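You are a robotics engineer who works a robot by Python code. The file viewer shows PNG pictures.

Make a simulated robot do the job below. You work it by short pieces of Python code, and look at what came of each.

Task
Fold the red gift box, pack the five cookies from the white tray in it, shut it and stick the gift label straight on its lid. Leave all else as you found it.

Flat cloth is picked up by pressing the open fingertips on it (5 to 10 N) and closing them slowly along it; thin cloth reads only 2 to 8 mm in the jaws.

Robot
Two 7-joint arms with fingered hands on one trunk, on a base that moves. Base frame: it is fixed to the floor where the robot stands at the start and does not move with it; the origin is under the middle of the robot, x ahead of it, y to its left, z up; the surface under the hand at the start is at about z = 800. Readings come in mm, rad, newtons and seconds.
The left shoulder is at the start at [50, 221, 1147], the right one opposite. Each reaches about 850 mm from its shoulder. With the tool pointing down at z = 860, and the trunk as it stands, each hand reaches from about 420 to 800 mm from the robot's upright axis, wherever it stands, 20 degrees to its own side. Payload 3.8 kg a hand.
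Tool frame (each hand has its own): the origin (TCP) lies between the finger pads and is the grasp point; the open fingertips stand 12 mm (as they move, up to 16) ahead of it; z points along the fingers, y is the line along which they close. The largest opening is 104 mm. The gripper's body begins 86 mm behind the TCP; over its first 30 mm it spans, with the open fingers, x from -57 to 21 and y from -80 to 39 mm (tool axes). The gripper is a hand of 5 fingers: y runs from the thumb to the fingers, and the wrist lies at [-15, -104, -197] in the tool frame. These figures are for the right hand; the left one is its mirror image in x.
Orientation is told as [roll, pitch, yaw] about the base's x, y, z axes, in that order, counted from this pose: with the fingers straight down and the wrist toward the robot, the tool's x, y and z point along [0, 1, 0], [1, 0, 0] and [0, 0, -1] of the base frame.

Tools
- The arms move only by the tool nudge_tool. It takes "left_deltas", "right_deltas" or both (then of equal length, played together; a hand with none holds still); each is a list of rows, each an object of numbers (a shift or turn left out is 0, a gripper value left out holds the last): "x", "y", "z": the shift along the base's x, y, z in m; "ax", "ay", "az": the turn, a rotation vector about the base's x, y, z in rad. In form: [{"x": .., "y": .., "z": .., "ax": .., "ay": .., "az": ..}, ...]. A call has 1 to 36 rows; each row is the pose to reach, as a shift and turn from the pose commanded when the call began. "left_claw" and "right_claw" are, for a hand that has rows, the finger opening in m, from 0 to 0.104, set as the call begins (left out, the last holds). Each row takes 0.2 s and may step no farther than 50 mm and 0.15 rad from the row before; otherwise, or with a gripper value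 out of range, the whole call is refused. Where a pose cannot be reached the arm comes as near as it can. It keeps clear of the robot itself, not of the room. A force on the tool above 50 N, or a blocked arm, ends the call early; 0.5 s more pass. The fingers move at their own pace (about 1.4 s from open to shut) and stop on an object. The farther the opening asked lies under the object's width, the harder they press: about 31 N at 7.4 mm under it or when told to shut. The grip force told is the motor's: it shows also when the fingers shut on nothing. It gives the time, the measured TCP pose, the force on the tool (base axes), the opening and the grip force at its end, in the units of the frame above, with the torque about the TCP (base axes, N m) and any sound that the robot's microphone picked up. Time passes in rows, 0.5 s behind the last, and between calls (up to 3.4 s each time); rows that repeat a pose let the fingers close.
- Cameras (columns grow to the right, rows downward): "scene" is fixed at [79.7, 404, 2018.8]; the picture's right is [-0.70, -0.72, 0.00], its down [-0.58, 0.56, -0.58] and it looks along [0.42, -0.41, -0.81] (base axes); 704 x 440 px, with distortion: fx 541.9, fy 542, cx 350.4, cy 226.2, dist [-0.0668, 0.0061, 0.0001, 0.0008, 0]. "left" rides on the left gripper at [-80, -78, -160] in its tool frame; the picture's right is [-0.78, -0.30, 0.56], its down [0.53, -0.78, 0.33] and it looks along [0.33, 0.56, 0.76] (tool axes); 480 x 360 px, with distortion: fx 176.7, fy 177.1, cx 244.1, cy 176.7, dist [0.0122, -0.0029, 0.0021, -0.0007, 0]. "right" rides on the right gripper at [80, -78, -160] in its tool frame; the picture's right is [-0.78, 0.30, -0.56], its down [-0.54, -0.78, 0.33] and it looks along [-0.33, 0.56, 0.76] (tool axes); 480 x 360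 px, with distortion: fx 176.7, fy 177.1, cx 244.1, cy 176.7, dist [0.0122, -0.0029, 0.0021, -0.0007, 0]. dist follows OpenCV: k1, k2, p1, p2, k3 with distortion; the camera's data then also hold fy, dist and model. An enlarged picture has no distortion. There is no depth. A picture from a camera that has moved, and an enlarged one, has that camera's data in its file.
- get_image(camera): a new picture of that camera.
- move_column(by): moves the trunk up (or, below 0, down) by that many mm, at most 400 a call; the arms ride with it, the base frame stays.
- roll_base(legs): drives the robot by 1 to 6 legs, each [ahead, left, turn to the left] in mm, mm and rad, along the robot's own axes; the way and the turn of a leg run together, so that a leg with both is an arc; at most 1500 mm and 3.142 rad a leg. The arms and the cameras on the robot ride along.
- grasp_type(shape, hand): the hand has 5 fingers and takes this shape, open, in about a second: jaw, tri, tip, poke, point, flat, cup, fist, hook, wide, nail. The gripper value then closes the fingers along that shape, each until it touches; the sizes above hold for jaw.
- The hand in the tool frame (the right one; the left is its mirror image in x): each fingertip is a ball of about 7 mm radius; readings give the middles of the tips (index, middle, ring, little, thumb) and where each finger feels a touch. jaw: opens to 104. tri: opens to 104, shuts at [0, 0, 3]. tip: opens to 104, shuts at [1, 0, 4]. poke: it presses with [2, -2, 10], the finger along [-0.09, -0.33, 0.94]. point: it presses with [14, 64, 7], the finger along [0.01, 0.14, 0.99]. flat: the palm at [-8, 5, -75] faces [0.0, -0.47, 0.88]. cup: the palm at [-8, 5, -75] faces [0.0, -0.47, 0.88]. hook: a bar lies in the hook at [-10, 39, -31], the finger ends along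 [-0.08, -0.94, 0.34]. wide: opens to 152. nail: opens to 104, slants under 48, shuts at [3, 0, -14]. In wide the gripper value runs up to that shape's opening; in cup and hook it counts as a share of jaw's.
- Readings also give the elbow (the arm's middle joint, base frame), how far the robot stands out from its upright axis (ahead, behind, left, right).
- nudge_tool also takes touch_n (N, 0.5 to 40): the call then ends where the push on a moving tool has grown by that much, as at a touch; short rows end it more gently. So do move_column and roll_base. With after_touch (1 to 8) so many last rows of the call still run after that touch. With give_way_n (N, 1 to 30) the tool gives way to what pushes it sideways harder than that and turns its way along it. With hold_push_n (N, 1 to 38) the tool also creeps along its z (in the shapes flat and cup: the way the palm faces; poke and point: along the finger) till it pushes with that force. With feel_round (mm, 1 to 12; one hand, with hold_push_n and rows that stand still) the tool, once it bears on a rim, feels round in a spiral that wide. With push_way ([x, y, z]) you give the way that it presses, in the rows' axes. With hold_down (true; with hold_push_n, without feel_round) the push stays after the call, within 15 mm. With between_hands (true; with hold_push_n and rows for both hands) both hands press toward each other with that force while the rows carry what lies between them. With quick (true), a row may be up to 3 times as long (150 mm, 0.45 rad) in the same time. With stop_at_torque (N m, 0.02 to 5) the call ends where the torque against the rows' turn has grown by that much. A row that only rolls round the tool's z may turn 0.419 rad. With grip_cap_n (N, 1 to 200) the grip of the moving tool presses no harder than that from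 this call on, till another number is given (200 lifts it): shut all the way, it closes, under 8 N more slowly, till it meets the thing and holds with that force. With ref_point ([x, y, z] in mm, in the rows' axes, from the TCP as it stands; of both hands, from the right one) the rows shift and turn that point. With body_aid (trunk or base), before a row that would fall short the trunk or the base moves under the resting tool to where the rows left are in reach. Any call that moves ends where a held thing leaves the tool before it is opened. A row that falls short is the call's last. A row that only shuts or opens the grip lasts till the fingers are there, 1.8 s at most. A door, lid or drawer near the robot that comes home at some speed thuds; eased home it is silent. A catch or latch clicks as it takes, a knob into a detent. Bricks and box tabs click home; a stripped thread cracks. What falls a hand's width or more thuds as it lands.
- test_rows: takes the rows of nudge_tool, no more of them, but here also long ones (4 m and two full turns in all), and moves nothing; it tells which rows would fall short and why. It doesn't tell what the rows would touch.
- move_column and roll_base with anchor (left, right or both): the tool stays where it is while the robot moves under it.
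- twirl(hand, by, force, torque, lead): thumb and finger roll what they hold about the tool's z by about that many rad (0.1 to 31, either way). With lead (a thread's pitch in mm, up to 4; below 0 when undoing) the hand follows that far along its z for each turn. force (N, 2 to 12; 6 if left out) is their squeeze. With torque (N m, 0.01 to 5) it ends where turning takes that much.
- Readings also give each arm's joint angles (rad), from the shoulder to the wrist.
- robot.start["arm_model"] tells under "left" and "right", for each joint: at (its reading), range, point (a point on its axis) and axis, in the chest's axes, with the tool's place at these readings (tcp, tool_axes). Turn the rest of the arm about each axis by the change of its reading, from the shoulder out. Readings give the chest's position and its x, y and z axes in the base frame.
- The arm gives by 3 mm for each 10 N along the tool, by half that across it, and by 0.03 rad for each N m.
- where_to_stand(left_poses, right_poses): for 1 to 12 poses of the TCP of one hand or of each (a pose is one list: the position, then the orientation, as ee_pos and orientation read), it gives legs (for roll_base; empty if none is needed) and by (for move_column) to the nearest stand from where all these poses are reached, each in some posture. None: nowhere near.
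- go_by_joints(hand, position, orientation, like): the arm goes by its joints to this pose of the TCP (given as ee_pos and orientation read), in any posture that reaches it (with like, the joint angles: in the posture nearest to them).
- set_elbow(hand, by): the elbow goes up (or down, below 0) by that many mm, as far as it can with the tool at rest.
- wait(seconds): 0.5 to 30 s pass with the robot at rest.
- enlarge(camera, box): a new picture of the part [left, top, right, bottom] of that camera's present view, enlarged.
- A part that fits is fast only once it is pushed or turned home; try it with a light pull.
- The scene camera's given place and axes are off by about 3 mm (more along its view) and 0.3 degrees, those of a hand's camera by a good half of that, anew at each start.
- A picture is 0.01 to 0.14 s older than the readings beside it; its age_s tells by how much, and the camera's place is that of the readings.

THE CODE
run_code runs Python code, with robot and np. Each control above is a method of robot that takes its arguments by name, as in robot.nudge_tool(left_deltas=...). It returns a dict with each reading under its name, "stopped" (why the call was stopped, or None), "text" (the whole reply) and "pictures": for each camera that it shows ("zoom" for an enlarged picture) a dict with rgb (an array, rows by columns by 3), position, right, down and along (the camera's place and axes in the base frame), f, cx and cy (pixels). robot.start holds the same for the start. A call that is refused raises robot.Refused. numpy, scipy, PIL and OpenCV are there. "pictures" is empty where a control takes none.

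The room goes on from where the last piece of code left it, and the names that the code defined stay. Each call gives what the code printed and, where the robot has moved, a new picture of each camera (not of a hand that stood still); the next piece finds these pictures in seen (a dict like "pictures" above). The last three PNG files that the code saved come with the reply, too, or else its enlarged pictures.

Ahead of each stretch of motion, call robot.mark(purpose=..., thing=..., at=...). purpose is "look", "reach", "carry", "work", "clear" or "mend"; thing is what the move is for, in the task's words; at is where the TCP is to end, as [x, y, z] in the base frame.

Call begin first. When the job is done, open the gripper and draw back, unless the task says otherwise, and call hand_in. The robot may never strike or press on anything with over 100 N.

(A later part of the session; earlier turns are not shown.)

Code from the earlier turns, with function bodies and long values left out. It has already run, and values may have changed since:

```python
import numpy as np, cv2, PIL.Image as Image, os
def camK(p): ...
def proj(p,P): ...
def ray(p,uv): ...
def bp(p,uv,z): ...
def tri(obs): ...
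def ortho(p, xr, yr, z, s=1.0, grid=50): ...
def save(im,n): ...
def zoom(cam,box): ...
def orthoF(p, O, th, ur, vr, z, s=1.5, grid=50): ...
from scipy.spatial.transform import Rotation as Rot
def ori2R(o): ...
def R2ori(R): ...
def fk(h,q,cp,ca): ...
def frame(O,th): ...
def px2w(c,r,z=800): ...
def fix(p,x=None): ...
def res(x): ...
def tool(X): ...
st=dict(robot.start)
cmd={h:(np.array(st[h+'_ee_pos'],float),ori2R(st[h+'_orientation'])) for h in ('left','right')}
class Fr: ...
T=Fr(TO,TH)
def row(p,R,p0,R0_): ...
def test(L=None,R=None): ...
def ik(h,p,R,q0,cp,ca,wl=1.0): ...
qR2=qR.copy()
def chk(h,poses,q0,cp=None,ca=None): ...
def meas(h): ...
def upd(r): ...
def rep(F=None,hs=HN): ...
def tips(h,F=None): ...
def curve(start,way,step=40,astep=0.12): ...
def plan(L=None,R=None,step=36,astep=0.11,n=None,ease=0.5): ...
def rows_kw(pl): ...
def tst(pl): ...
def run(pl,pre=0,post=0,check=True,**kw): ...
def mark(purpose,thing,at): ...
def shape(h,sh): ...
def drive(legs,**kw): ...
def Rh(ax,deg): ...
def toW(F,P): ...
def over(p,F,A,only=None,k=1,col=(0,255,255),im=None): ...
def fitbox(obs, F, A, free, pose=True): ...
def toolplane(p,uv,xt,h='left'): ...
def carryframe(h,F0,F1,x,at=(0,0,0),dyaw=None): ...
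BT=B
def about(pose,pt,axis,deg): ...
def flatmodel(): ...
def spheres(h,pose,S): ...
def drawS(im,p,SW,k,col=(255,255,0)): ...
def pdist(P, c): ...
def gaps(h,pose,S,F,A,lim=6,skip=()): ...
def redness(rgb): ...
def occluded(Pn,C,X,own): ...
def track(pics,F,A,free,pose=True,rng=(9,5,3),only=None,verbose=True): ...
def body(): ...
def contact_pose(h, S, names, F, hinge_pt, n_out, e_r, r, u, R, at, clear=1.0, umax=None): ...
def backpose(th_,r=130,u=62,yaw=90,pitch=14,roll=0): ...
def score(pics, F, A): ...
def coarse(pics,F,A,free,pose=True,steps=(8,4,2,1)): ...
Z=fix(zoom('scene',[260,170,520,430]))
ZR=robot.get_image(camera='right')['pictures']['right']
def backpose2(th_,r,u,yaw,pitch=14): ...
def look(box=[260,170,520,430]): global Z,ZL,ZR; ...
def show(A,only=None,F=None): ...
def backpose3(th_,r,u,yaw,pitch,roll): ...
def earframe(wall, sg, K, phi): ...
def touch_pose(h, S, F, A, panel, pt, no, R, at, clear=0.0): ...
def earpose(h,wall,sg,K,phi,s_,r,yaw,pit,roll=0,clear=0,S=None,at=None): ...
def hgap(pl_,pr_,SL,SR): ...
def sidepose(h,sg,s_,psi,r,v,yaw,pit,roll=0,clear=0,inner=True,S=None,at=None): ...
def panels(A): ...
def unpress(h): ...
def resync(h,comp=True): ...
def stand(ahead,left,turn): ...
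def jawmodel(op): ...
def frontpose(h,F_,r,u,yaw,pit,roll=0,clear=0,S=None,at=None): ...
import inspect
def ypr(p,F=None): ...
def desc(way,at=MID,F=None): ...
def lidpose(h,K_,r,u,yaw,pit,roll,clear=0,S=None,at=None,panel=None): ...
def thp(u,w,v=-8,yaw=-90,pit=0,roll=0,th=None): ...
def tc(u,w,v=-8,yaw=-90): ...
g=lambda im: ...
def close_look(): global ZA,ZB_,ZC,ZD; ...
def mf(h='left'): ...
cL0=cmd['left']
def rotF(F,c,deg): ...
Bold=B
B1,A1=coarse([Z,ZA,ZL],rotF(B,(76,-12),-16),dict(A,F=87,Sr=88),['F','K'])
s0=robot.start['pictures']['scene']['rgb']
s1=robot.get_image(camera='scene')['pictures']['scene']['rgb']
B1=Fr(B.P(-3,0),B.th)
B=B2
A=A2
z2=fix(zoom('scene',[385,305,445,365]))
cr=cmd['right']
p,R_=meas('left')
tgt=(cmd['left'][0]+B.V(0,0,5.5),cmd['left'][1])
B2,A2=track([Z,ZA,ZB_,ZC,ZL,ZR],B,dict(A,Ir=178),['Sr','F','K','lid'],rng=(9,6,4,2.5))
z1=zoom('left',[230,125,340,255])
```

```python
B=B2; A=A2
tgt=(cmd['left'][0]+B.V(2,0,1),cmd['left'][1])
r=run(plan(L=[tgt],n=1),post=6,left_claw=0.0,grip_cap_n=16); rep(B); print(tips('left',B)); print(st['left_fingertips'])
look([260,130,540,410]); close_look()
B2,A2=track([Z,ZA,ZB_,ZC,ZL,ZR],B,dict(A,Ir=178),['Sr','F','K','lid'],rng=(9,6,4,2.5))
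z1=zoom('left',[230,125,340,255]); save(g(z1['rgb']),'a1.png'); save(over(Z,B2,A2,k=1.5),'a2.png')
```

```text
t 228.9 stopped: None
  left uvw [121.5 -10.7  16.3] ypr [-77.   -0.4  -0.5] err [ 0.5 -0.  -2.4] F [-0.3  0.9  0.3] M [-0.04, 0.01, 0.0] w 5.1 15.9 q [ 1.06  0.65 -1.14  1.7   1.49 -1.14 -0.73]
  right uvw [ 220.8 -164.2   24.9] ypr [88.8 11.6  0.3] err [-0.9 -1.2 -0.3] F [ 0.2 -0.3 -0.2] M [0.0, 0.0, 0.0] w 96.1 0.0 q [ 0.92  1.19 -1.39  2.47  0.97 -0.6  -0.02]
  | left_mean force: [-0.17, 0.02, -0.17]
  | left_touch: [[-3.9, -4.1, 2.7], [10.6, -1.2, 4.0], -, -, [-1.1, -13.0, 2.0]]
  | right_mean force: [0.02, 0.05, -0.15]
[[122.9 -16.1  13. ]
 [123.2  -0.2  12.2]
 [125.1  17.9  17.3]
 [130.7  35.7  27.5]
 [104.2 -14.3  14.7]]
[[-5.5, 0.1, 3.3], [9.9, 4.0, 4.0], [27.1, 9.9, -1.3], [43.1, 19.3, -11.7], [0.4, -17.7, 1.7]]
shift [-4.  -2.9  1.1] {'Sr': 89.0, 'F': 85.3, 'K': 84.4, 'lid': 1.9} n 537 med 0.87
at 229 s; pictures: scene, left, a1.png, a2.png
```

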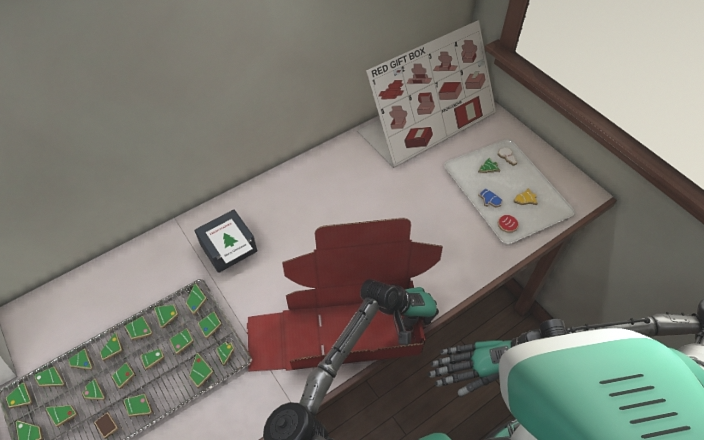

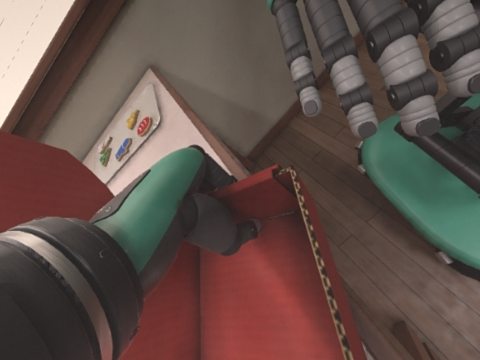

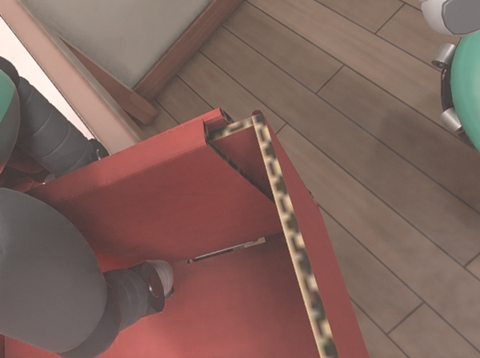

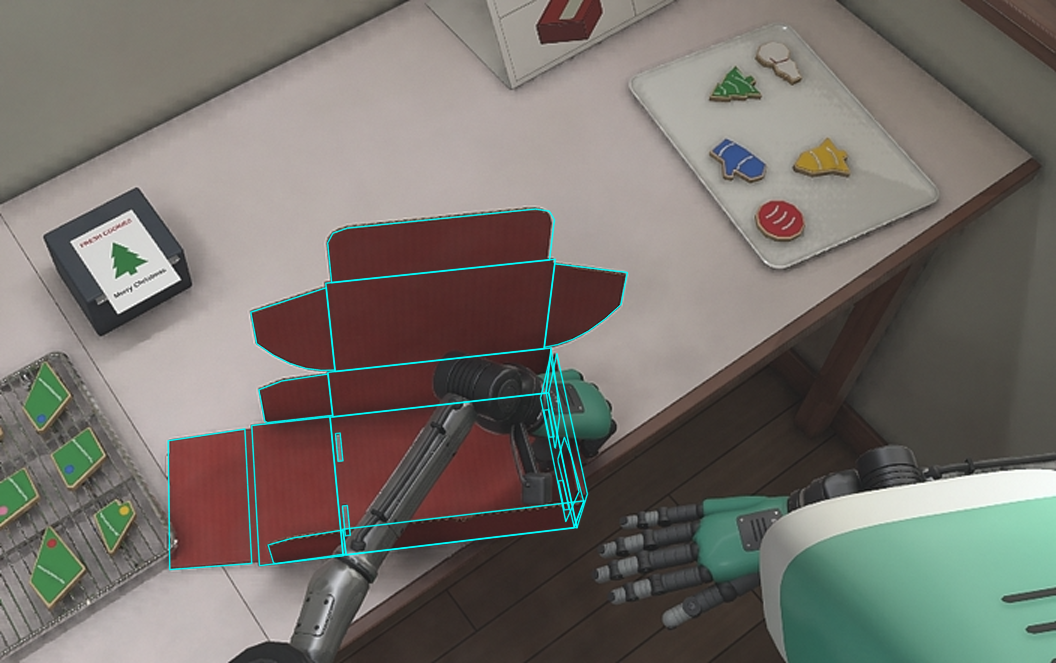

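```python
B=B2; A=A2; A.update(Ir=180,Jr=90)
print(st['text'][:700]); print([k for k in st if 'sound' in k or 'mic' in k])
z1=zoom('left',[245,195,315,240]); z2=fix(zoom('scene',[405,315,440,350])); z3=zoom('left',[255,150,310,195])
save(g(z1['rgb']),'a1.png'); save(g(z2['rgb']),'a2.png'); save(g(z3['rgb']),'a3.png')
```

```text
clock: 228.9
left_ee_pos: [370.2, -104.0, 816.3]
left_orientation: [-0.008, 0.007, -2.012]
left_ft_force: [0.9, -0.3, 0.3]
left_mean force: [-0.17, 0.02, -0.17]
left_moment: [-0.04, 0.01, 0.0]
left_grip_width: 5.1
left_grasp_force: 15.9
left_shape: jaw
left_fingertips: [[-5.5, 0.1, 3.3], [9.9, 4.0, 4.0], [27.1, 9.9, -1.3], [43.1, 19.3, -11.7], [0.4, -17.7, 1.7]]
left_touch: [[-3.9, -4.1, 2.7], [10.6, -1.2, 4.0], -, -, [-1.1, -13.0, 2.0]]
left_joint angles: [1.061, 0.646, -1.14, 1.705, 1.489, -1.143, -0.733]
left_elbow: [333.0, 299.8, 1005.8]
right_ee_pos: [188.2, -86.8, 824.9]
right_orientation: [0.006, -0.203, 0.882]
right_ft_force: [-0.4, 0.0, -0.2]
right_mean force: [0.02, 0.05, -0.15]
ri
[]
at 229 s; pictures: a1.png, a2.png, a3.png
```

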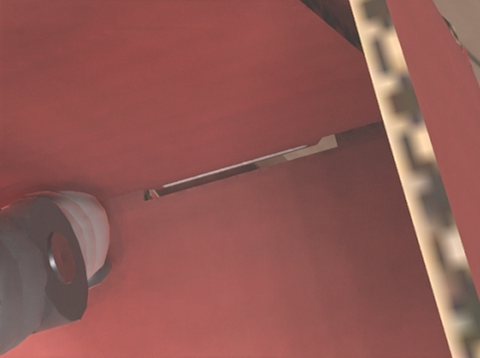

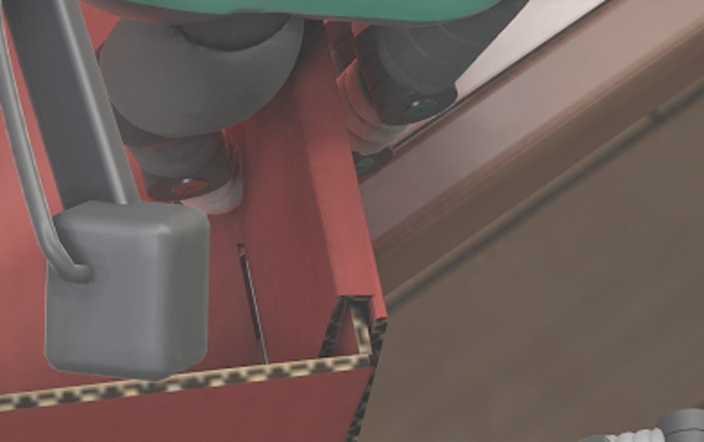

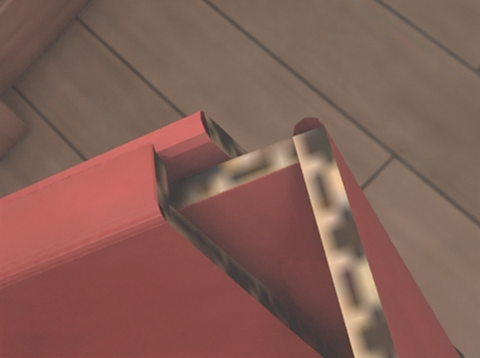

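```python
z1b=zoom('left',[258,208,288,230]); z2b=fix(zoom('scene',[410,330,422,342]))
for n,a,b in [('tab line back end',(163,185),(243,257)),('slot back inner corner',(144,200),(237,245))]:
    X,e=tri([(z1,a),(z2,b)]); print(n,B.inv(X).round(1),e)
for n,a,b in [('crease2',(165,212),(338,299)),('crease1',(153,146),(372,296)),('outer top corner',(201,112),(386,319)),('wall top corner',(322,124),(369,363)),('ear top',(172,200),(353,303))]:
    X,e=tri([(z3,a),(z2,b)]); print(n,B.inv(X).round(1),e)
z3b=fix(zoom('scene',[244,310,274,372]))
save(g(z1b['rgb']),'a1.png'); save(g(z2b['rgb']),'a2.png'); save(g(z3b['rgb']),'a3.png')
```

```text
tab line back end [104.9 -39.1  29.9] [0.5, 0.5]
slot back inner corner [104.4 -35.4  27.8] [0.8, 0.8]
crease2 [109.9 -74.3  90.7] [1.3, 1.3]
crease1 [116.3 -73.9  89. ] [1.2, 1.2]
outer top corner [118.5 -77.5  86.9] [1.3, 1.3]
wall top corner [114.2 -85.2  85.7] [1.1, 1.1]
ear top [113.5 -73.1  85.3] [1.3, 1.3]
at 229 s; pictures: a1.png, a2.png, a3.png
```

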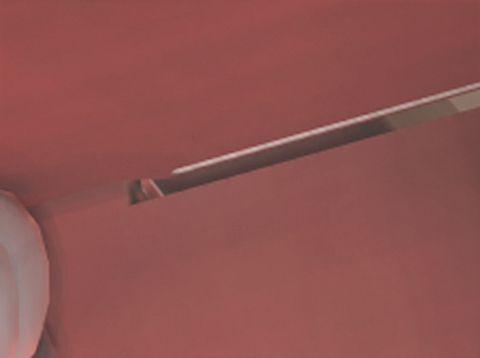

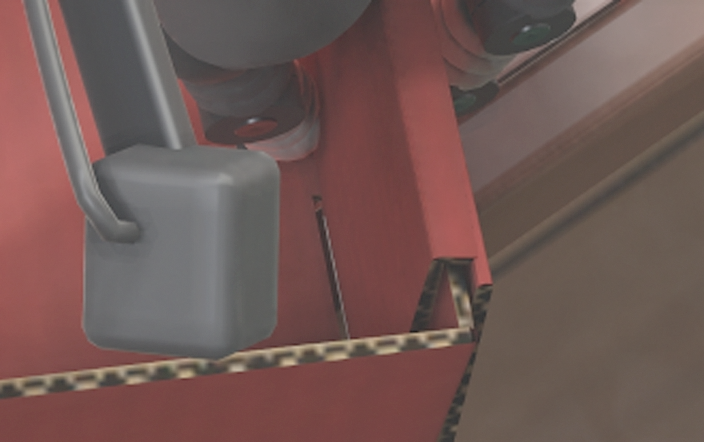

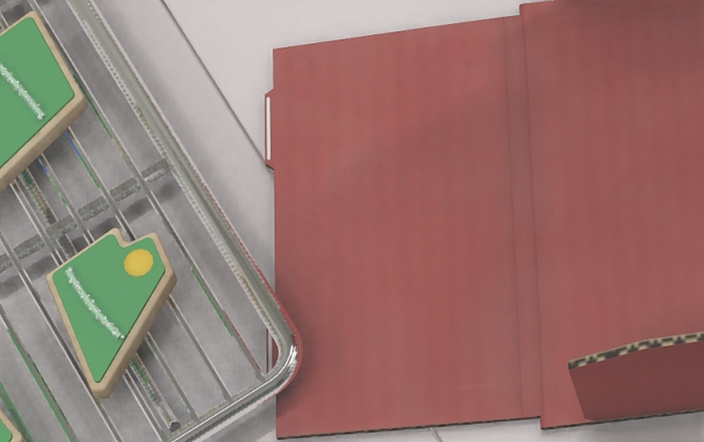

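```python
r=run({'left':[cmd['left']]*4},left_claw=0.019,check=False); rep(B); print(tips('left',B)); print(r['text'][-300:])
look([260,130,540,410]); close_look()
B2,A2=track([Z,ZA,ZB_,ZC,ZL,ZR],B,A,['Sr','F','K','lid'],rng=(6,4,2.5))
z1=zoom('left',[245,195,315,240]); z2=fix(zoom('scene',[405,315,440,350])); z3=zoom('left',[255,150,310,195])
save(g(z1['rgb']),'a1.png'); save(g(z2['rgb']),'a2.png'); save(g(z3['rgb']),'a3.png')
```

```text
t 230.7 stopped: None
  left uvw [125.3 -10.1  16.4] ypr [-78.1  -0.5  -0.3] err [ 0.6  0.1 -2.3] F [-0.4 -0.6  0.6] M [0.01, 0.01, -0.03] w 20.3 0.2 q [ 1.06  0.65 -1.14  1.7   1.49 -1.14 -0.73]
  right uvw [ 221.8 -165.5   24.9] ypr [87.8 11.6  0.3] err [-0.9 -1.1 -0.3] F [-1.1  0.1 -0.3] M [0.0, -0.01, 0.01] w 96.1 0.0 q [ 0.92  1.19 -1.39  2.47  0.97 -0.6  -0.02]
  | left_mean force: [0.17, -0.07, -0.08]
  | left_touch: [-, -, -, -, [-1.0, -10.1, 3.0]]
  | right_mean force: [-0.07, 0.08, -0.01]
[[142.  -12.2  11.7]
 [139.8   3.7  12.3]
 [136.6  20.4  16.1]
 [135.8  36.3  28.4]
 [108.  -13.7  13.5]]
turn about the tool's z of: [2.443, -3.316]
trunk travel left (down, up): [-225.0, 232.0]
robot x, y, heading: [-54.8, 65.3, -0.423]
stands out: [526.0, 382.0, 452.0, 543.0]
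chest position: [-44.5, 58.8, 1152.4]
chest axes: [[0.9015, -0.4092, -0.1409], [0.4133, 0.9106, 0.0], [0.1283, -0.0582, 0.99]]
shift [4.3 0.4 0.6] {'Sr': 90.0, 'F': 85.0, 'K': 85.0, 'lid': 1.8} n 516 med 0.8
at 231 s; pictures: scene, left, a1.png, a2.png, a3.png
```

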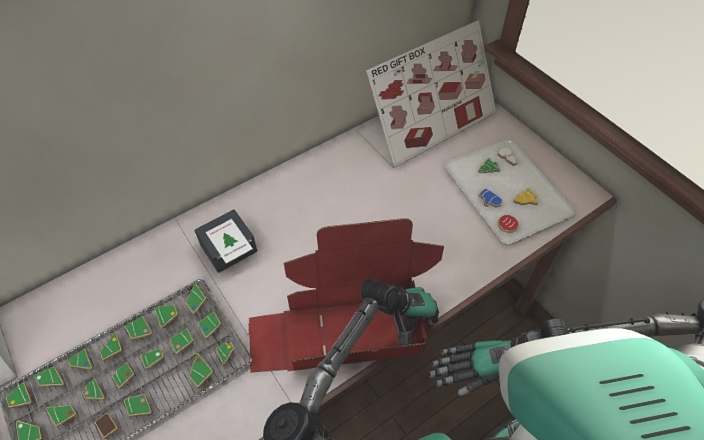

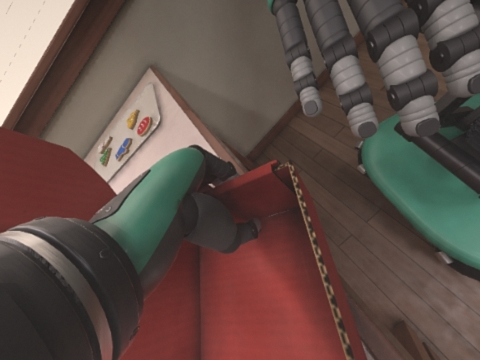

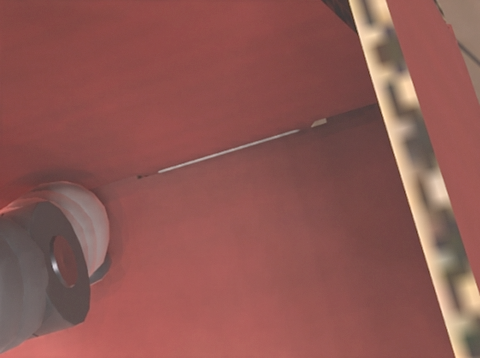

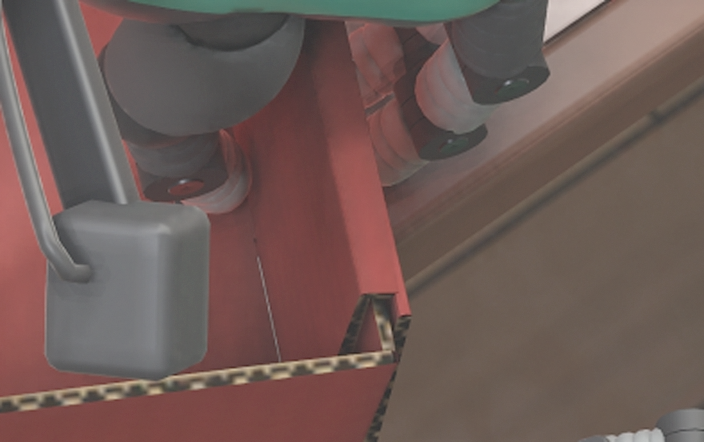

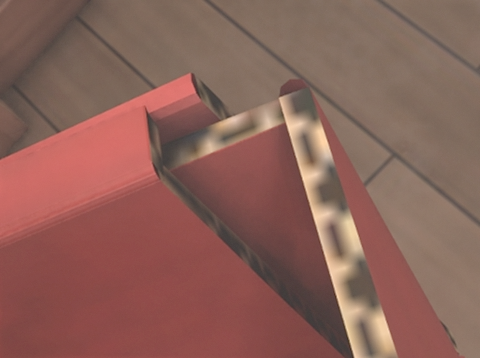

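```python
B=B2; A=A2
tgt=tc(113,27,-6)
mark('reach','red gift box: right side wall',tgt[0])
r=run(plan(L=[tgt],n=3),post=1,left_claw=0.030); rep(B); print(tips('left',B))
look([260,130,540,410]); close_look()
B2,A2=track([Z,ZA,ZB_,ZC,ZL,ZR],B,A,['Sr','F','K','lid'],rng=(6,4,2.5))
z1=zoom('left',[225,170,325,260]); z2=fix(zoom('scene',[400,310,440,350]))
save(g(z1['rgb']),'a1.png'); save(g(z2['rgb']),'a2.png')
```

```text
t 231.7 stopped: None
  left uvw [112.6  -5.5  24. ] ypr [-90.3  -0.2  -0.3] err [ 0.7  0.  -3. ] F [-0.5 -0.4 -0.5] M [-0.01, -0.06, 0.0] w 30.6 0.1 q [ 1.1   0.59 -1.12  1.59  1.6  -1.27 -0.98]
  right uvw [ 215.8 -168.    24.9] ypr [87.2 11.6  0.3] err [-0.9 -1.2 -0.3] F [ 0.2 -0.4  0.1] M [0.01, 0.01, 0.0] w 96.1 0.1 q [ 0.92  1.19 -1.39  2.47  0.97 -0.6  -0.02]
[[134.1 -11.6  18.6]
 [134.1   6.1  19.8]
 [136.3  21.5  23.9]
 [137.9  37.3  35.9]
 [ 89.7  -5.4  20.9]]
shift [-0.6 -1.9 -0.4] {'Sr': 87.7, 'F': 86.4, 'K': 83.9, 'lid': 2.8} n 503 med 0.74
at 232 s; pictures: scene, left, a1.png, a2.png
```

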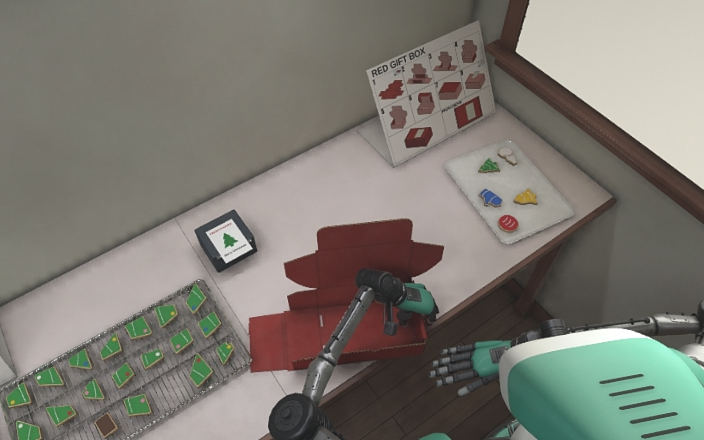

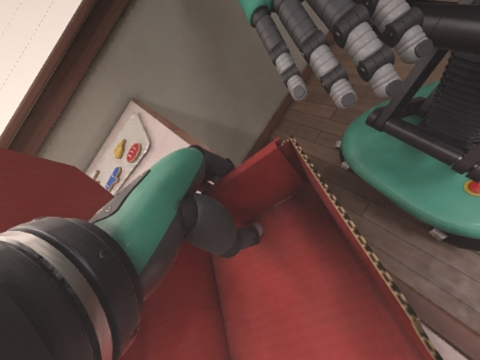

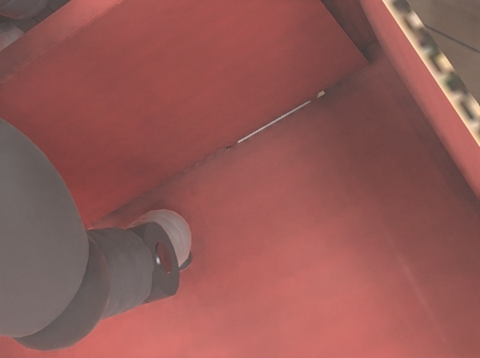

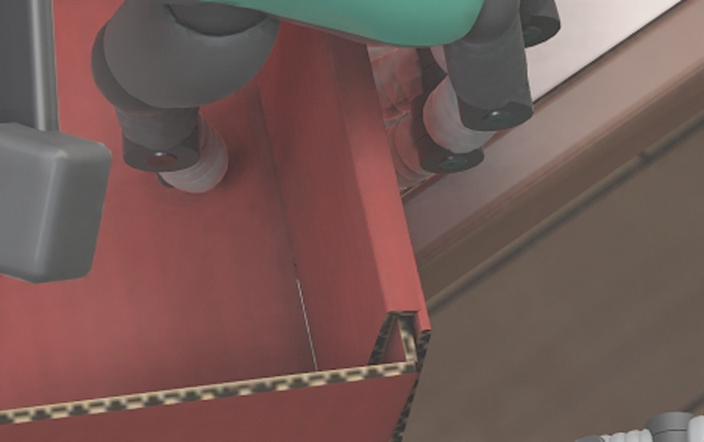

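```python
B=B2; A=A2; A.update(Sr=89,F=85.5,K=84.5,lid=2.5,eFr=90,eKr=90)
def standT(u,v,hd):
    x,y,h0=st['robot x, y, heading']; P=T.P(u,v); h1=T.th+np.radians(hd); d=Rot.from_rotvec([0,0,-h0]).as_matrix()@np.array([P[0]-x,P[1]-y,0]); return d[0],d[1],h1-h0
def keyL(F): return [F.pose(-175,100,50,-90,35,0),F.pose(-62,55,50,-30,25,0),F.pose(-172,-105,50,-60,10,0),F.pose(-62,-55,50,-90,0,0),F.pose(-255,-55,-14,-35,55,0),F.pose(-215,-25,100,-70,45,0),F.pose(-125,-10,150,-90,30,0),F.pose(-100,-10,15,-90,0,0)]
def ev_(h,poses,q0,cp,ca):
    out=[]
    for p,R_ in poses:
        q0,e,pts=ik(h,p,R_,q0,cp,ca); out.append((round(e),round(np.linalg.norm(pts[5]-pts[1])),q0[4:].round(1).tolist()))
    return out
print('now',T.inv(np.r_[st['robot x, y, heading'][:2],800]),T.inv(B.P(0,0)))
qL_=np.array(st['left_joint angles']); qR_=np.array(st['right_joint angles'])
for bu,S_ in [(190,None),(220,(300,-420,0)),(220,(250,-420,0)),(220,(200,-430,-5))]:
    F=Fr(T.P(bu,40),T.th+np.radians(5)); cp,ca=stand(*standT(*S_)) if S_ else stand(0,0,0)
    print(bu,S_); print(' L',ev_('left',keyL(F),qL_,cp,ca)); print(' Lc',ev_('left',[F.pose(115,-6,25,-90,0,0)],qL_,cp,ca)); print(' R',ev_('right',[F.pose(35,-5,13,90,0,0),F.pose(35,-5,13,60,0,0)],qR2,cp,ca))
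```

```text
now [   6.28230751 -441.2262255     0.        ] [ 0.9725014  70.08259913  0.        ]
190 None
 L [(0, 497, [2.0, -1.0, -1.3]), (0, 387, [-0.2, -1.1, 0.5]), (7, 253, [0.5, -0.9, 0.8]), (0, 401, [1.2, -1.1, -0.1]), (0, 352, [-0.3, 0.3, 0.4]), (0, 314, [0.1, 0.2, 0.9]), (0, 367, [0.6, 0.3, 1.0]), (0, 425, [-1.2, 0.3, 2.8])]
 Lc [(0, 563, [1.3, -0.9, -0.3])]
 R [(0, 538, [1.7, -1.4, -1.4]), (0, 486, [1.5, -1.1, -0.8])]
220 (300, -420, 0)
 L [(0, 581, [2.1, -1.6, -1.6]), (0, 344, [0.5, -0.9, 0.0]), (0, 291, [1.4, -1.2, -0.7]), (0, 368, [1.5, -1.3, -0.7]), (0, 433, [0.4, 0.8, 0.4]), (0, 436, [-0.4, 1.0, 1.4]), (0, 430, [-0.7, 1.2, 1.8]), (0, 422, [-1.4, 1.0, 2.2])]
 Lc [(0, 461, [1.4, -1.1, -0.5])]
 R [(0, 482, [1.4, -1.2, -0.7]), (0, 434, [1.0, -1.0, 0.0])]
220 (250, -420, 0)
 L [(0, 562, [2.1, -1.5, -1.6]), (0, 345, [0.3, -0.9, 0.1]), (0, 270, [1.3, -1.1, -0.6]), (0, 368, [1.4, -1.3, -0.6]), (0, 408, [1.1, 1.0, -0.2]), (0, 406, [0.3, 0.8, 0.9]), (0, 413, [-0.7, 1.0, 1.8]), (0, 418, [-1.4, 1.0, 2.3])]
 Lc [(0, 479, [1.3, -1.1, -0.4])]
 R [(0, 467, [1.5, -1.2, -0.8]), (0, 417, [1.1, -1.0, -0.1])]
220 (200, -430, -5)
 L [(0, 540, [2.0, -1.4, -1.5]), (0, 344, [0.2, -0.9, 0.2]), (3, 253, [1.1, -1.1, -0.4]), (0, 366, [1.3, -1.2, -0.5]), (0, 387, [1.2, 1.0, -0.3]), (0, 377, [0.5, 0.8, 0.6]), (0, 393, [0.2, 0.7, 1.1]), (0, 410, [-0.5, 0.4, 1.9])]
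 Lc [(0, 492, [1.3, -1.0, -0.4])]
 R [(0, 486, [1.5, -1.2, -0.9]), (0, 434, [1.2, -1.0, -0.3])]
at 232 s; pictures: none, as the robot has not moved
```

```python
leg=standT(262,-378,3); print(leg)
x,y,hd=st['robot x, y, heading']; RBnow=Fr(np.array([x,y,800.]),hd); RBnew=Fr(T.P(262,-378),T.th+np.radians(3))
def back(pose): # pose wanted after the drive -> pose before it
    Rz=Rot.from_rotvec([0,0,RBnow.th-RBnew.th]).as_matrix(); return (toW(RBnow,RBnew.inv(pose[0])),Rz@pose[1])
hov=back(T.pose(465,0,140,70,0,0)); print(B.inv(hov[0]),hgap(meas('left'),hov,jawmodel(10),jawmodel(104)))
mid=((cmd['right'][0]+hov[0])/2+np.array([0,0,25.]),Rot.from_rotvec(0.5*Rot.from_matrix(hov[1]@cmd['right'][1].T).as_rotvec()).as_matrix()@cmd['right'][1])
pl=plan(L=[tc(115.5,26,-6)],R=[mid,hov]); print(tst(pl))
for p in pl['right']: print(B.inv(p[0]).round(),gaps('right',p,jawmodel(104),B,A,lim=30))
cp,ca=stand(*leg); Fb=Fr(T.P(215,40),T.th+np.radians(5))
print(ev_('left',[Fb.pose(115,-6,25,-90,0,0)],qL_,cp,ca),ev_('right',[T.pose(465,0,140,70,0,0),Fb.pose(35,-5,13,90,0,0),Fb.pose(-190,-20,160,90,0,0),Fb.pose(-101,-8,20,90,0,0)],qR2,cp,ca))
```

```text
(np.float64(126.89561084590318), np.float64(-230.83890008447813), np.float64(0.31259541469140395))
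[378.15323144 -43.21488866 140.        ] (172.2, 'i4', 'i0')
right hand would fall short: row 3 (row 3: joint 4 at its end (1 is at the shoulder); short by 33.0 mm and 0.035 rad; another posture of the arm reaches the last pose; with body_aid the robot looks for a place from which the rows are in reach)
[ 227. -156.   41.] {}
[ 244. -144.   62.] {}
[ 265. -128.   83.] {}
[ 289. -110.  102.] {}
[314. -91. 117.] {}
[340. -72. 129.] {}
[362. -55. 136.] {}
[378. -43. 140.] {}
[(0, 447, [1.3, -1.1, -0.4])] [(0, 306, [1.9, -1.0, -0.6]), (0, 422, [1.4, -1.1, -0.6]), (0, 492, [1.5, -1.1, -0.2]), (0, 467, [1.3, -1.0, -0.4])]
at 232 s; pictures: scene
```

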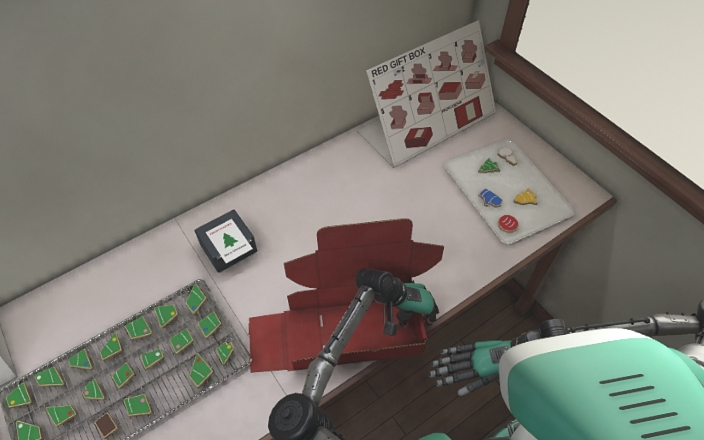

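```python
hov=back(T.pose(465,45,130,72,0,0))
mid=(B.P(290,-90,55),Rot.from_rotvec(0.5*Rot.from_matrix(hov[1]@cmd['right'][1].T).as_rotvec()).as_matrix()@cmd['right'][1])
pl=plan(L=[tc(115.5,26,-6)],R=[mid,hov],n=9); pl['left']=[tc(115.5,26,-6)]*9; t=tst(pl); print(t)
if 'every row' in t:
    mark('reach','red gift box',hov[0])
    shape('right','jaw')
    r=run(pl,left_claw=0.0,grip_cap_n=16,right_claw=0.070); rep(B); print(tips('left',B))
```

```text
every row is in reach
right jaw [[6.0, 60.7, 1.3], [-11.3, 61.9, 4.4], [-28.3, 66.3, -1.5], [-44.5, 58.9, -21.9], [7.7, -52.8, 3.8]]
t 235.0 stopped: None
  left uvw [115.1  -5.1  22.9] ypr [-90.4  -0.3  -0.3] err [ 0.9 -0.2 -3.1] F [ 0.6  0.9 -1. ] M [0.02, 0.0, -0.07] w 5.4 15.8 q [ 1.1   0.59 -1.13  1.6   1.6  -1.27 -0.98]
  right uvw [ 3.716e+02 -1.000e-01  1.297e+02] ypr [81.9 -0.   0.4] err [-1.6 -0.1 -0.3] F [ 0.3 -0.6  0.3] M [-0.05, 0.01, -0.05] w 70.2 0.2 q [ 1.21  1.44 -1.1   2.13  1.87 -1.04 -0.63]
  | left_touch: [[-6.4, 3.8, 4.0], [10.9, 4.2, 3.4], [27.7, 3.0, 0.1], [41.9, 1.7, -11.6], [0.2, -4.7, 2.5]]
[[123.5 -11.7  19.8]
 [124.1   5.2  19.7]
 [123.4  22.8  22.3]
 [122.9  37.4  35.5]
 [105.1  -6.5  20.4]]
at 235 s; pictures: scene, right, left
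```

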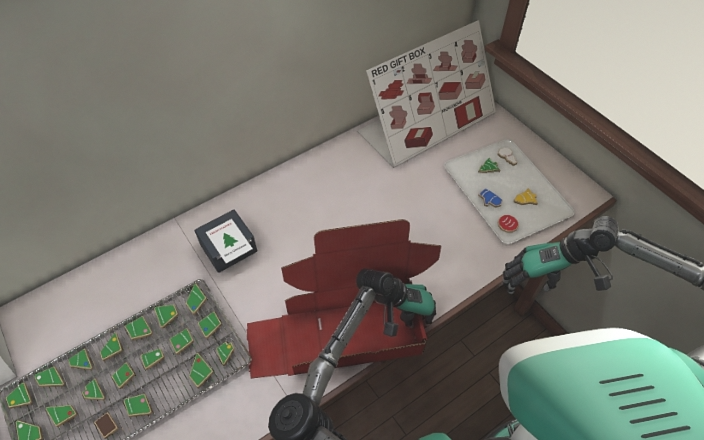

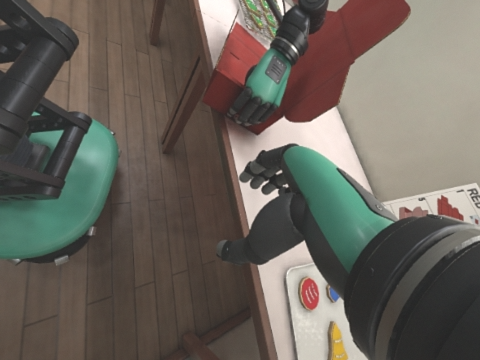

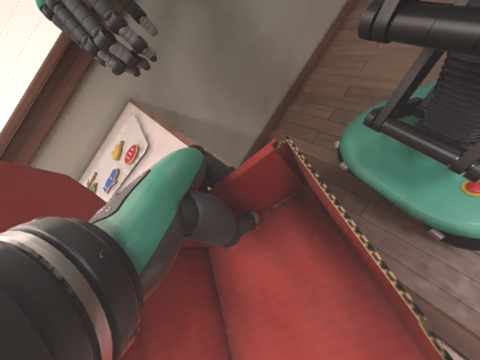

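```python
print(st['stands out'])
a,l,th=leg; c,s=np.cos(th/2),np.sin(th/2); k=(th/2)/s
lg=[float((a*c+l*s)*k),float((-a*s+l*c)*k),float(th)]; print(lg)
pL0=meas('left'); Bg=B
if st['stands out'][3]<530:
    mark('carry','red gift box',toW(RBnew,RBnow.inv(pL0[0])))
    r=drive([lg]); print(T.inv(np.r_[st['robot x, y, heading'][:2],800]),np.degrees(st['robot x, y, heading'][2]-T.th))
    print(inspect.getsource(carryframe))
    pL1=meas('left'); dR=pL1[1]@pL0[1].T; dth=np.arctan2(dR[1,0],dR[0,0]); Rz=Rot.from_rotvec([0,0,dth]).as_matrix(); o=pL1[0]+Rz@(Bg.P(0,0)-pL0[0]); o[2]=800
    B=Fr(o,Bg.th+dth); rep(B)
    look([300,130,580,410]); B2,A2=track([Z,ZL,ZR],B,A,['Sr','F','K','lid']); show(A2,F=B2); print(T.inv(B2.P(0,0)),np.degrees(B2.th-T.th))
```

```text
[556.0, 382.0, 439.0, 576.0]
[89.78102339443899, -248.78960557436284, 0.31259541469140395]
at 235 s; pictures: none, as the robot has not moved
```

```python
print(st['right_elbow'],RBnow.inv(np.array(st['right_elbow'])).round())
mark('clear','right elbow from the wall',st['right_ee_pos'])
r=upd(robot.set_elbow(hand='right',by=-150)); print(r['stopped'],st['stands out'],RBnow.inv(np.array(st['right_elbow'])).round()); rep(B)
```

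```text
[-162.6, -443.9, 1126.2] [509. 111. 326.]
None [556.0, 382.0, 439.0, 531.0] [454. 119. 178.]
t 237.0 stopped: None
  left uvw [114.9  -5.1  22.9] ypr [-90.2  -0.3  -0.3] err [ 1.  -0.1 -3.1] F [ 0.4 -0.1  0.1] M [-0.02, 0.0, -0.01] w 5.3 16.1 q [ 1.1   0.59 -1.13  1.6   1.6  -1.27 -0.98]
  right uvw [370.8   0.4 130.3] ypr [81.9  0.1  0.5] err [-0.8  0.2  0.3] F [ 0.4 -0.1 -0.8] M [0.0, 0.01, -0.02] w 70.3 0.1 q [ 0.38  0.92 -0.05  2.13  1.49 -1.54 -0.57]
  | left_touch: [[-6.8, 4.3, 4.0], [10.8, 3.3, 2.1], [26.7, 2.7, 0.3], [42.1, 1.5, -12.4], [-0.1, -6.1, 3.3]]
at 237 s; pictures: scene
```

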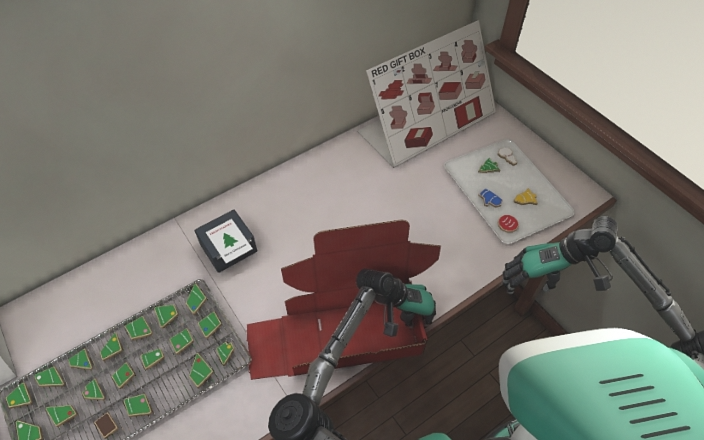

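```python
def arc(leg):
    a,l,th=leg; c,s=np.cos(th/2),np.sin(th/2); k=(th/2)/s if abs(th)>1e-6 else 1
    return [float((a*c+l*s)*k),float((-a*s+l*c)*k),float(th)]
def moved(F,p0,p1):
    dR=p1[1]@p0[1].T; dth=np.arctan2(dR[1,0],dR[0,0]); Rz=Rot.from_rotvec([0,0,dth]).as_matrix(); o=p1[0]+Rz@(F.P(0,0)-p0[0]); o[2]=800; return Fr(o,F.th+dth)
def where(): return T.inv(np.r_[st['robot x, y, heading'][:2],800]).round()[:2],round(np.degrees(st['robot x, y, heading'][2]-T.th),1),st['stands out']
RBnew=Fr(T.P(222,-385),T.th+np.radians(3)); lg=arc(standT(222,-385,3)); print(lg)
pL0=meas('left'); Bg=B
mark('carry','red gift box',toW(RBnew,RBnow.inv(pL0[0])))
r=drive([lg]); print(where())
B=moved(Bg,pL0,meas('left')); rep(B)
look([280,130,560,410]); B2,A2=track([Z,ZL,ZR],B,A,['Sr','F','K','lid']); show(A2,F=B2); print(T.inv(B2.P(0,0)),np.degrees(B2.th-T.th))
```

```text
[78.72025416736845, -209.54578695172026, 0.31259541469140395]
None [-32.2, -158.9, -0.115] [-24.2, -161.0, 1153.3]
(array([ 224., -383.]), np.float64(2.7), [556.0, 384.0, 438.0, 532.0])
t 239.1 stopped: None
  left uvw [114.9  -5.1  23.1] ypr [-90.2  -0.4  -0.3] err [0. 0. 0.] F [0.3 0.2 0.1] M [0.0, -0.02, -0.01] w 4.5 16.0 q [ 1.1   0.59 -1.13  1.6   1.6  -1.27 -0.98]
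  right uvw [370.7   1.4 129.1] ypr [82.  -0.1  0.2] err [0. 0. 0.] F [0.3 0.2 0.2] M [0.01, -0.02, 0.04] w 70.3 0.1 q [ 0.39  0.92 -0.06  2.13  1.49 -1.54 -0.57]
  | left_touch: [[-7.8, 4.5, 3.5], [11.1, 3.4, 2.2], [27.0, 2.7, 0.2], [41.9, 0.9, -13.0], [-0.1, -6.5, 2.8]]
shift [-4.1 -7.3  2.4] {'Sr': 84.9, 'F': 87.8, 'K': 83.0, 'lid': 4.1} n 434 med 1.04
[54.26375693 92.72335961  0.        ] -7.575432909273839
at 239 s; pictures: scene, right, left, o1.png, o2.png, o3.png
```

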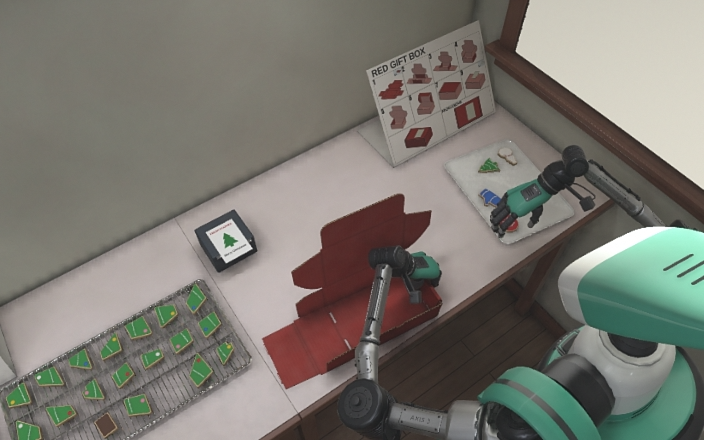

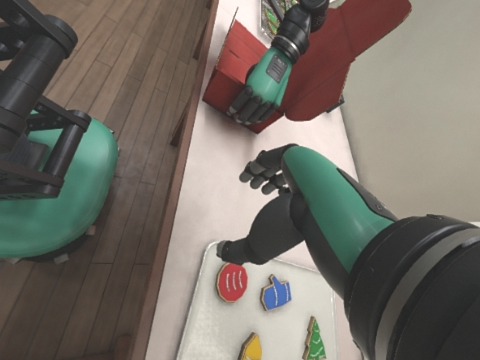

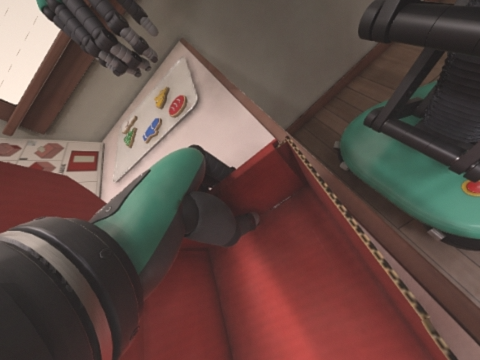

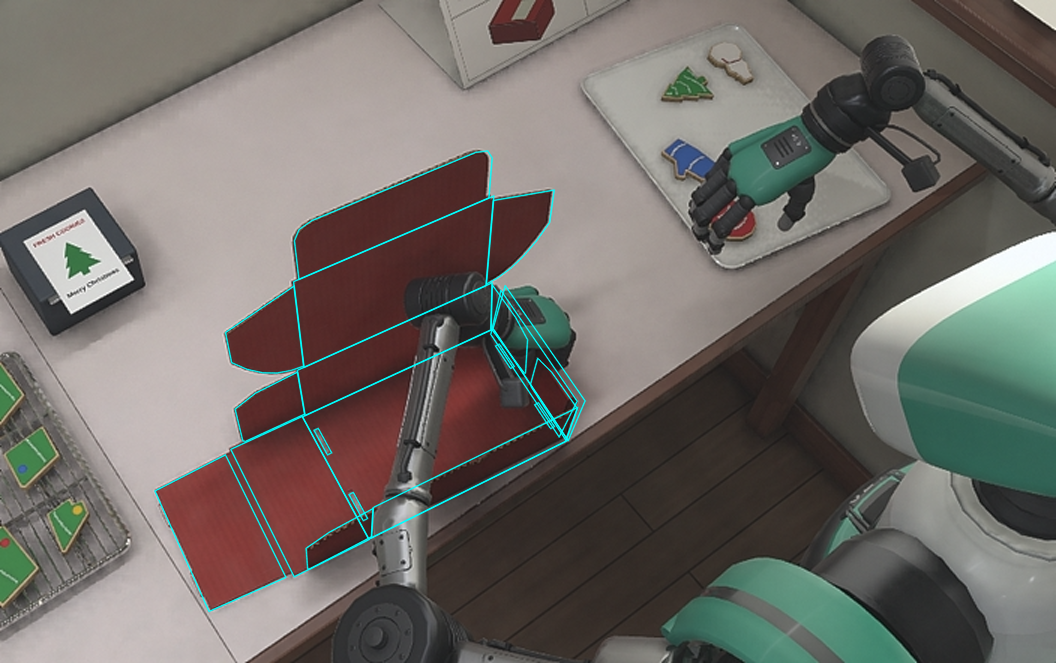

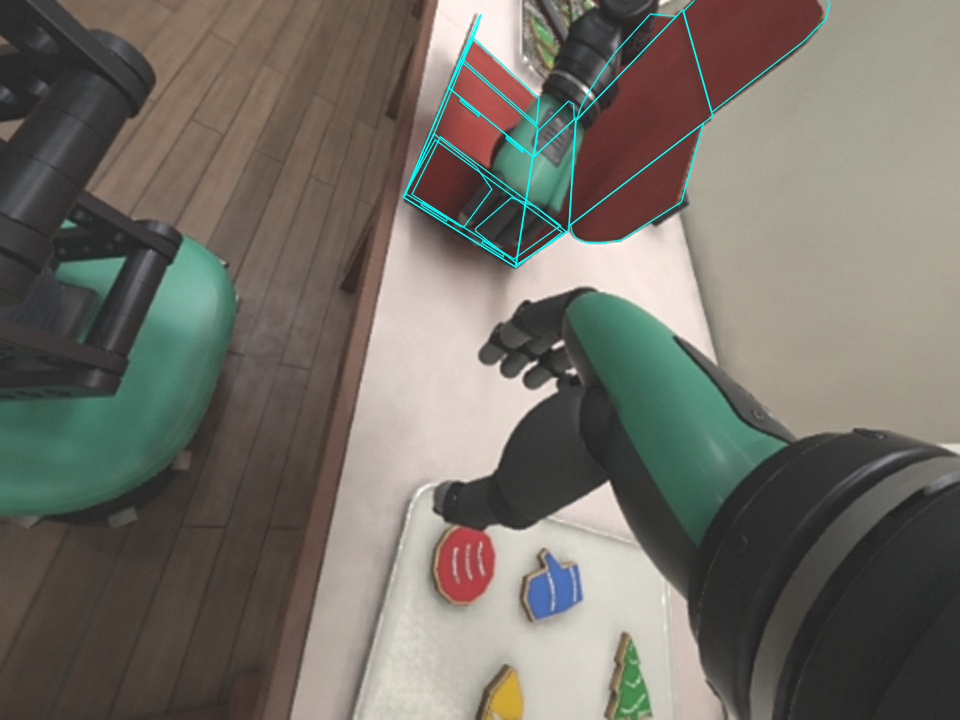

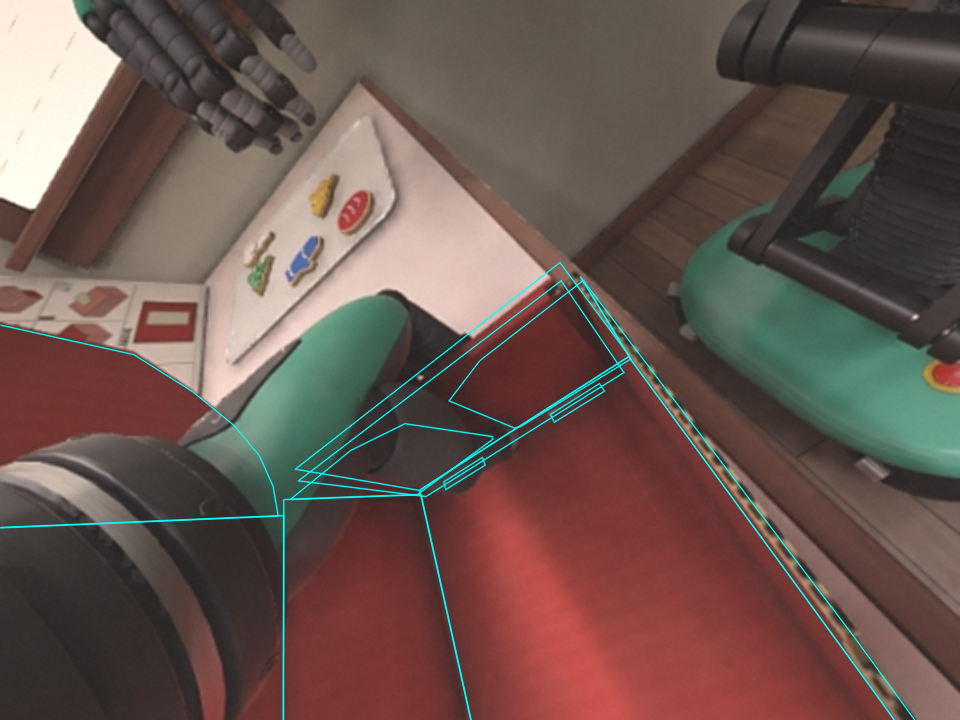

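```python
B2,A2=track([Z,ZL,ZR],B2,dict(A,Sr=89.5),['F','K','lid'],rng=(5,3)); B=B2; A=A2
Ft=Fr(T.P(185,42),T.th+np.radians(5))
def carry_to(h,F0,F1,pose=None):
    p,R_=pose or cmd[h]; Rz=Rot.from_rotvec([0,0,F1.th-F0.th]).as_matrix(); return (toW(F1,F0.inv(p)),Rz@R_)
tgt=carry_to('left',B,Ft); print(hgap(tgt,meas('right'),jawmodel(5),jawmodel(70)))
pL0=meas('left')
mark('carry','red gift box',tgt[0])
r=run(plan(L=[tgt],n=8)); B=moved(B,pL0,meas('left')); rep(B)
mark('work','red gift box: right tabs',tgt[0]-np.array([0,0,10]))
cL0=cmd['left']
r=run(plan(L=[(cL0[0]+np.array([0,0,-14.]),cL0[1])],n=5,ease=0),touch_n=24); rep(B); print(r['text'][:200])
look([300,110,580,390]); B2,A2=track([Z,ZL,ZR],B,A,['F','K','lid']); 
z1=zoom('left',[225,170,325,260]); save(g(z1['rgb']),'a1.png'); save(over(Z,B2,A2,k=1.5),'a2.png');  print(T.inv(B2.P(0,0)),np.degrees(B2.th-T.th))
```

```text
shift [-0.1  0.1 -0. ] {'F': 86.5, 'K': 83.8, 'lid': 3.1} n 416 med 1.03
(47.4, 'i4', 'i0')
t 241.0 stopped: None
  left uvw [119.1  -2.8  23.7] ypr [-92.6  -0.4  -0.5] err [-0.3  0.1  0.6] F [ 0.7 -0.4 -0.5] M [0.0, -0.01, -0.02] w 5.3 15.6 q [ 1.12  0.34 -1.24  1.62  1.3  -1.12 -0.47]
  right uvw [238.9 -26.3 129.1] ypr [67.3 -0.1  0.2] err [-0.5 -0.3  0. ] F [-0.2 -0.   0.6] M [0.01, -0.03, 0.0] w 70.3 0.0 q [ 0.39  0.92 -0.06  2.13  1.49 -1.54 -0.57]
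  | left_touch: [[-4.7, 4.1, 3.8], [11.3, 3.9, 1.8], [27.8, 2.4, 0.2], -, [0.9, -6.7, 2.2]]
t 242.4 stopped: None
  left uvw [119.1  -1.6  20.4] ypr [-92.5  -0.    0. ] err [ 0.9 -0.  11.3] F [-2.8 -0.7 20.3] M [0.05, -0.04, -0.02] w 5.8 16.1 q [ 1.11  0.34 -1.24  1.62  1.3  -1.1  -0.48]
  right uvw [238.2 -28.1 130.4] ypr [67.3 -0.1  0. ] err [-2.2  0.6  1.3] F [ 0.8 -0.3 -0.4] M [0.01, 0.01, 0.03] w 70.3 0.0 q [ 0.39  0.92 -0.06  2.13  1.49 -1.54 -0.57]
  | left_touch: [[-5.3, 4.0, 3.0], [11.5, 2.6, 2.2], [26.9, 2.5, 0.0], -, [1.3, -6.1, 2.8]]
  | heard: click, click
clock: 242.4
left_ee_pos: [382.2, -307.9, 820.4]
left_orientation: [0.0, 0.0, -1.695]
left_ft_force: [-0.5, 2.8, 20.3]
left_moment: [0.05, -0.04, -0.02]
left_grip_width: 5.8
left_grasp_force: 16.1
lef
shift [0.5 3.  0.8] {'F': 88.0, 'K': 82.9, 'lid': 4.5} n 250 med 0.72
[185.20576886  45.19051604   0.        ] 5.5064359227010415
at 242 s; pictures: scene, left, a1.png, a2.png
```

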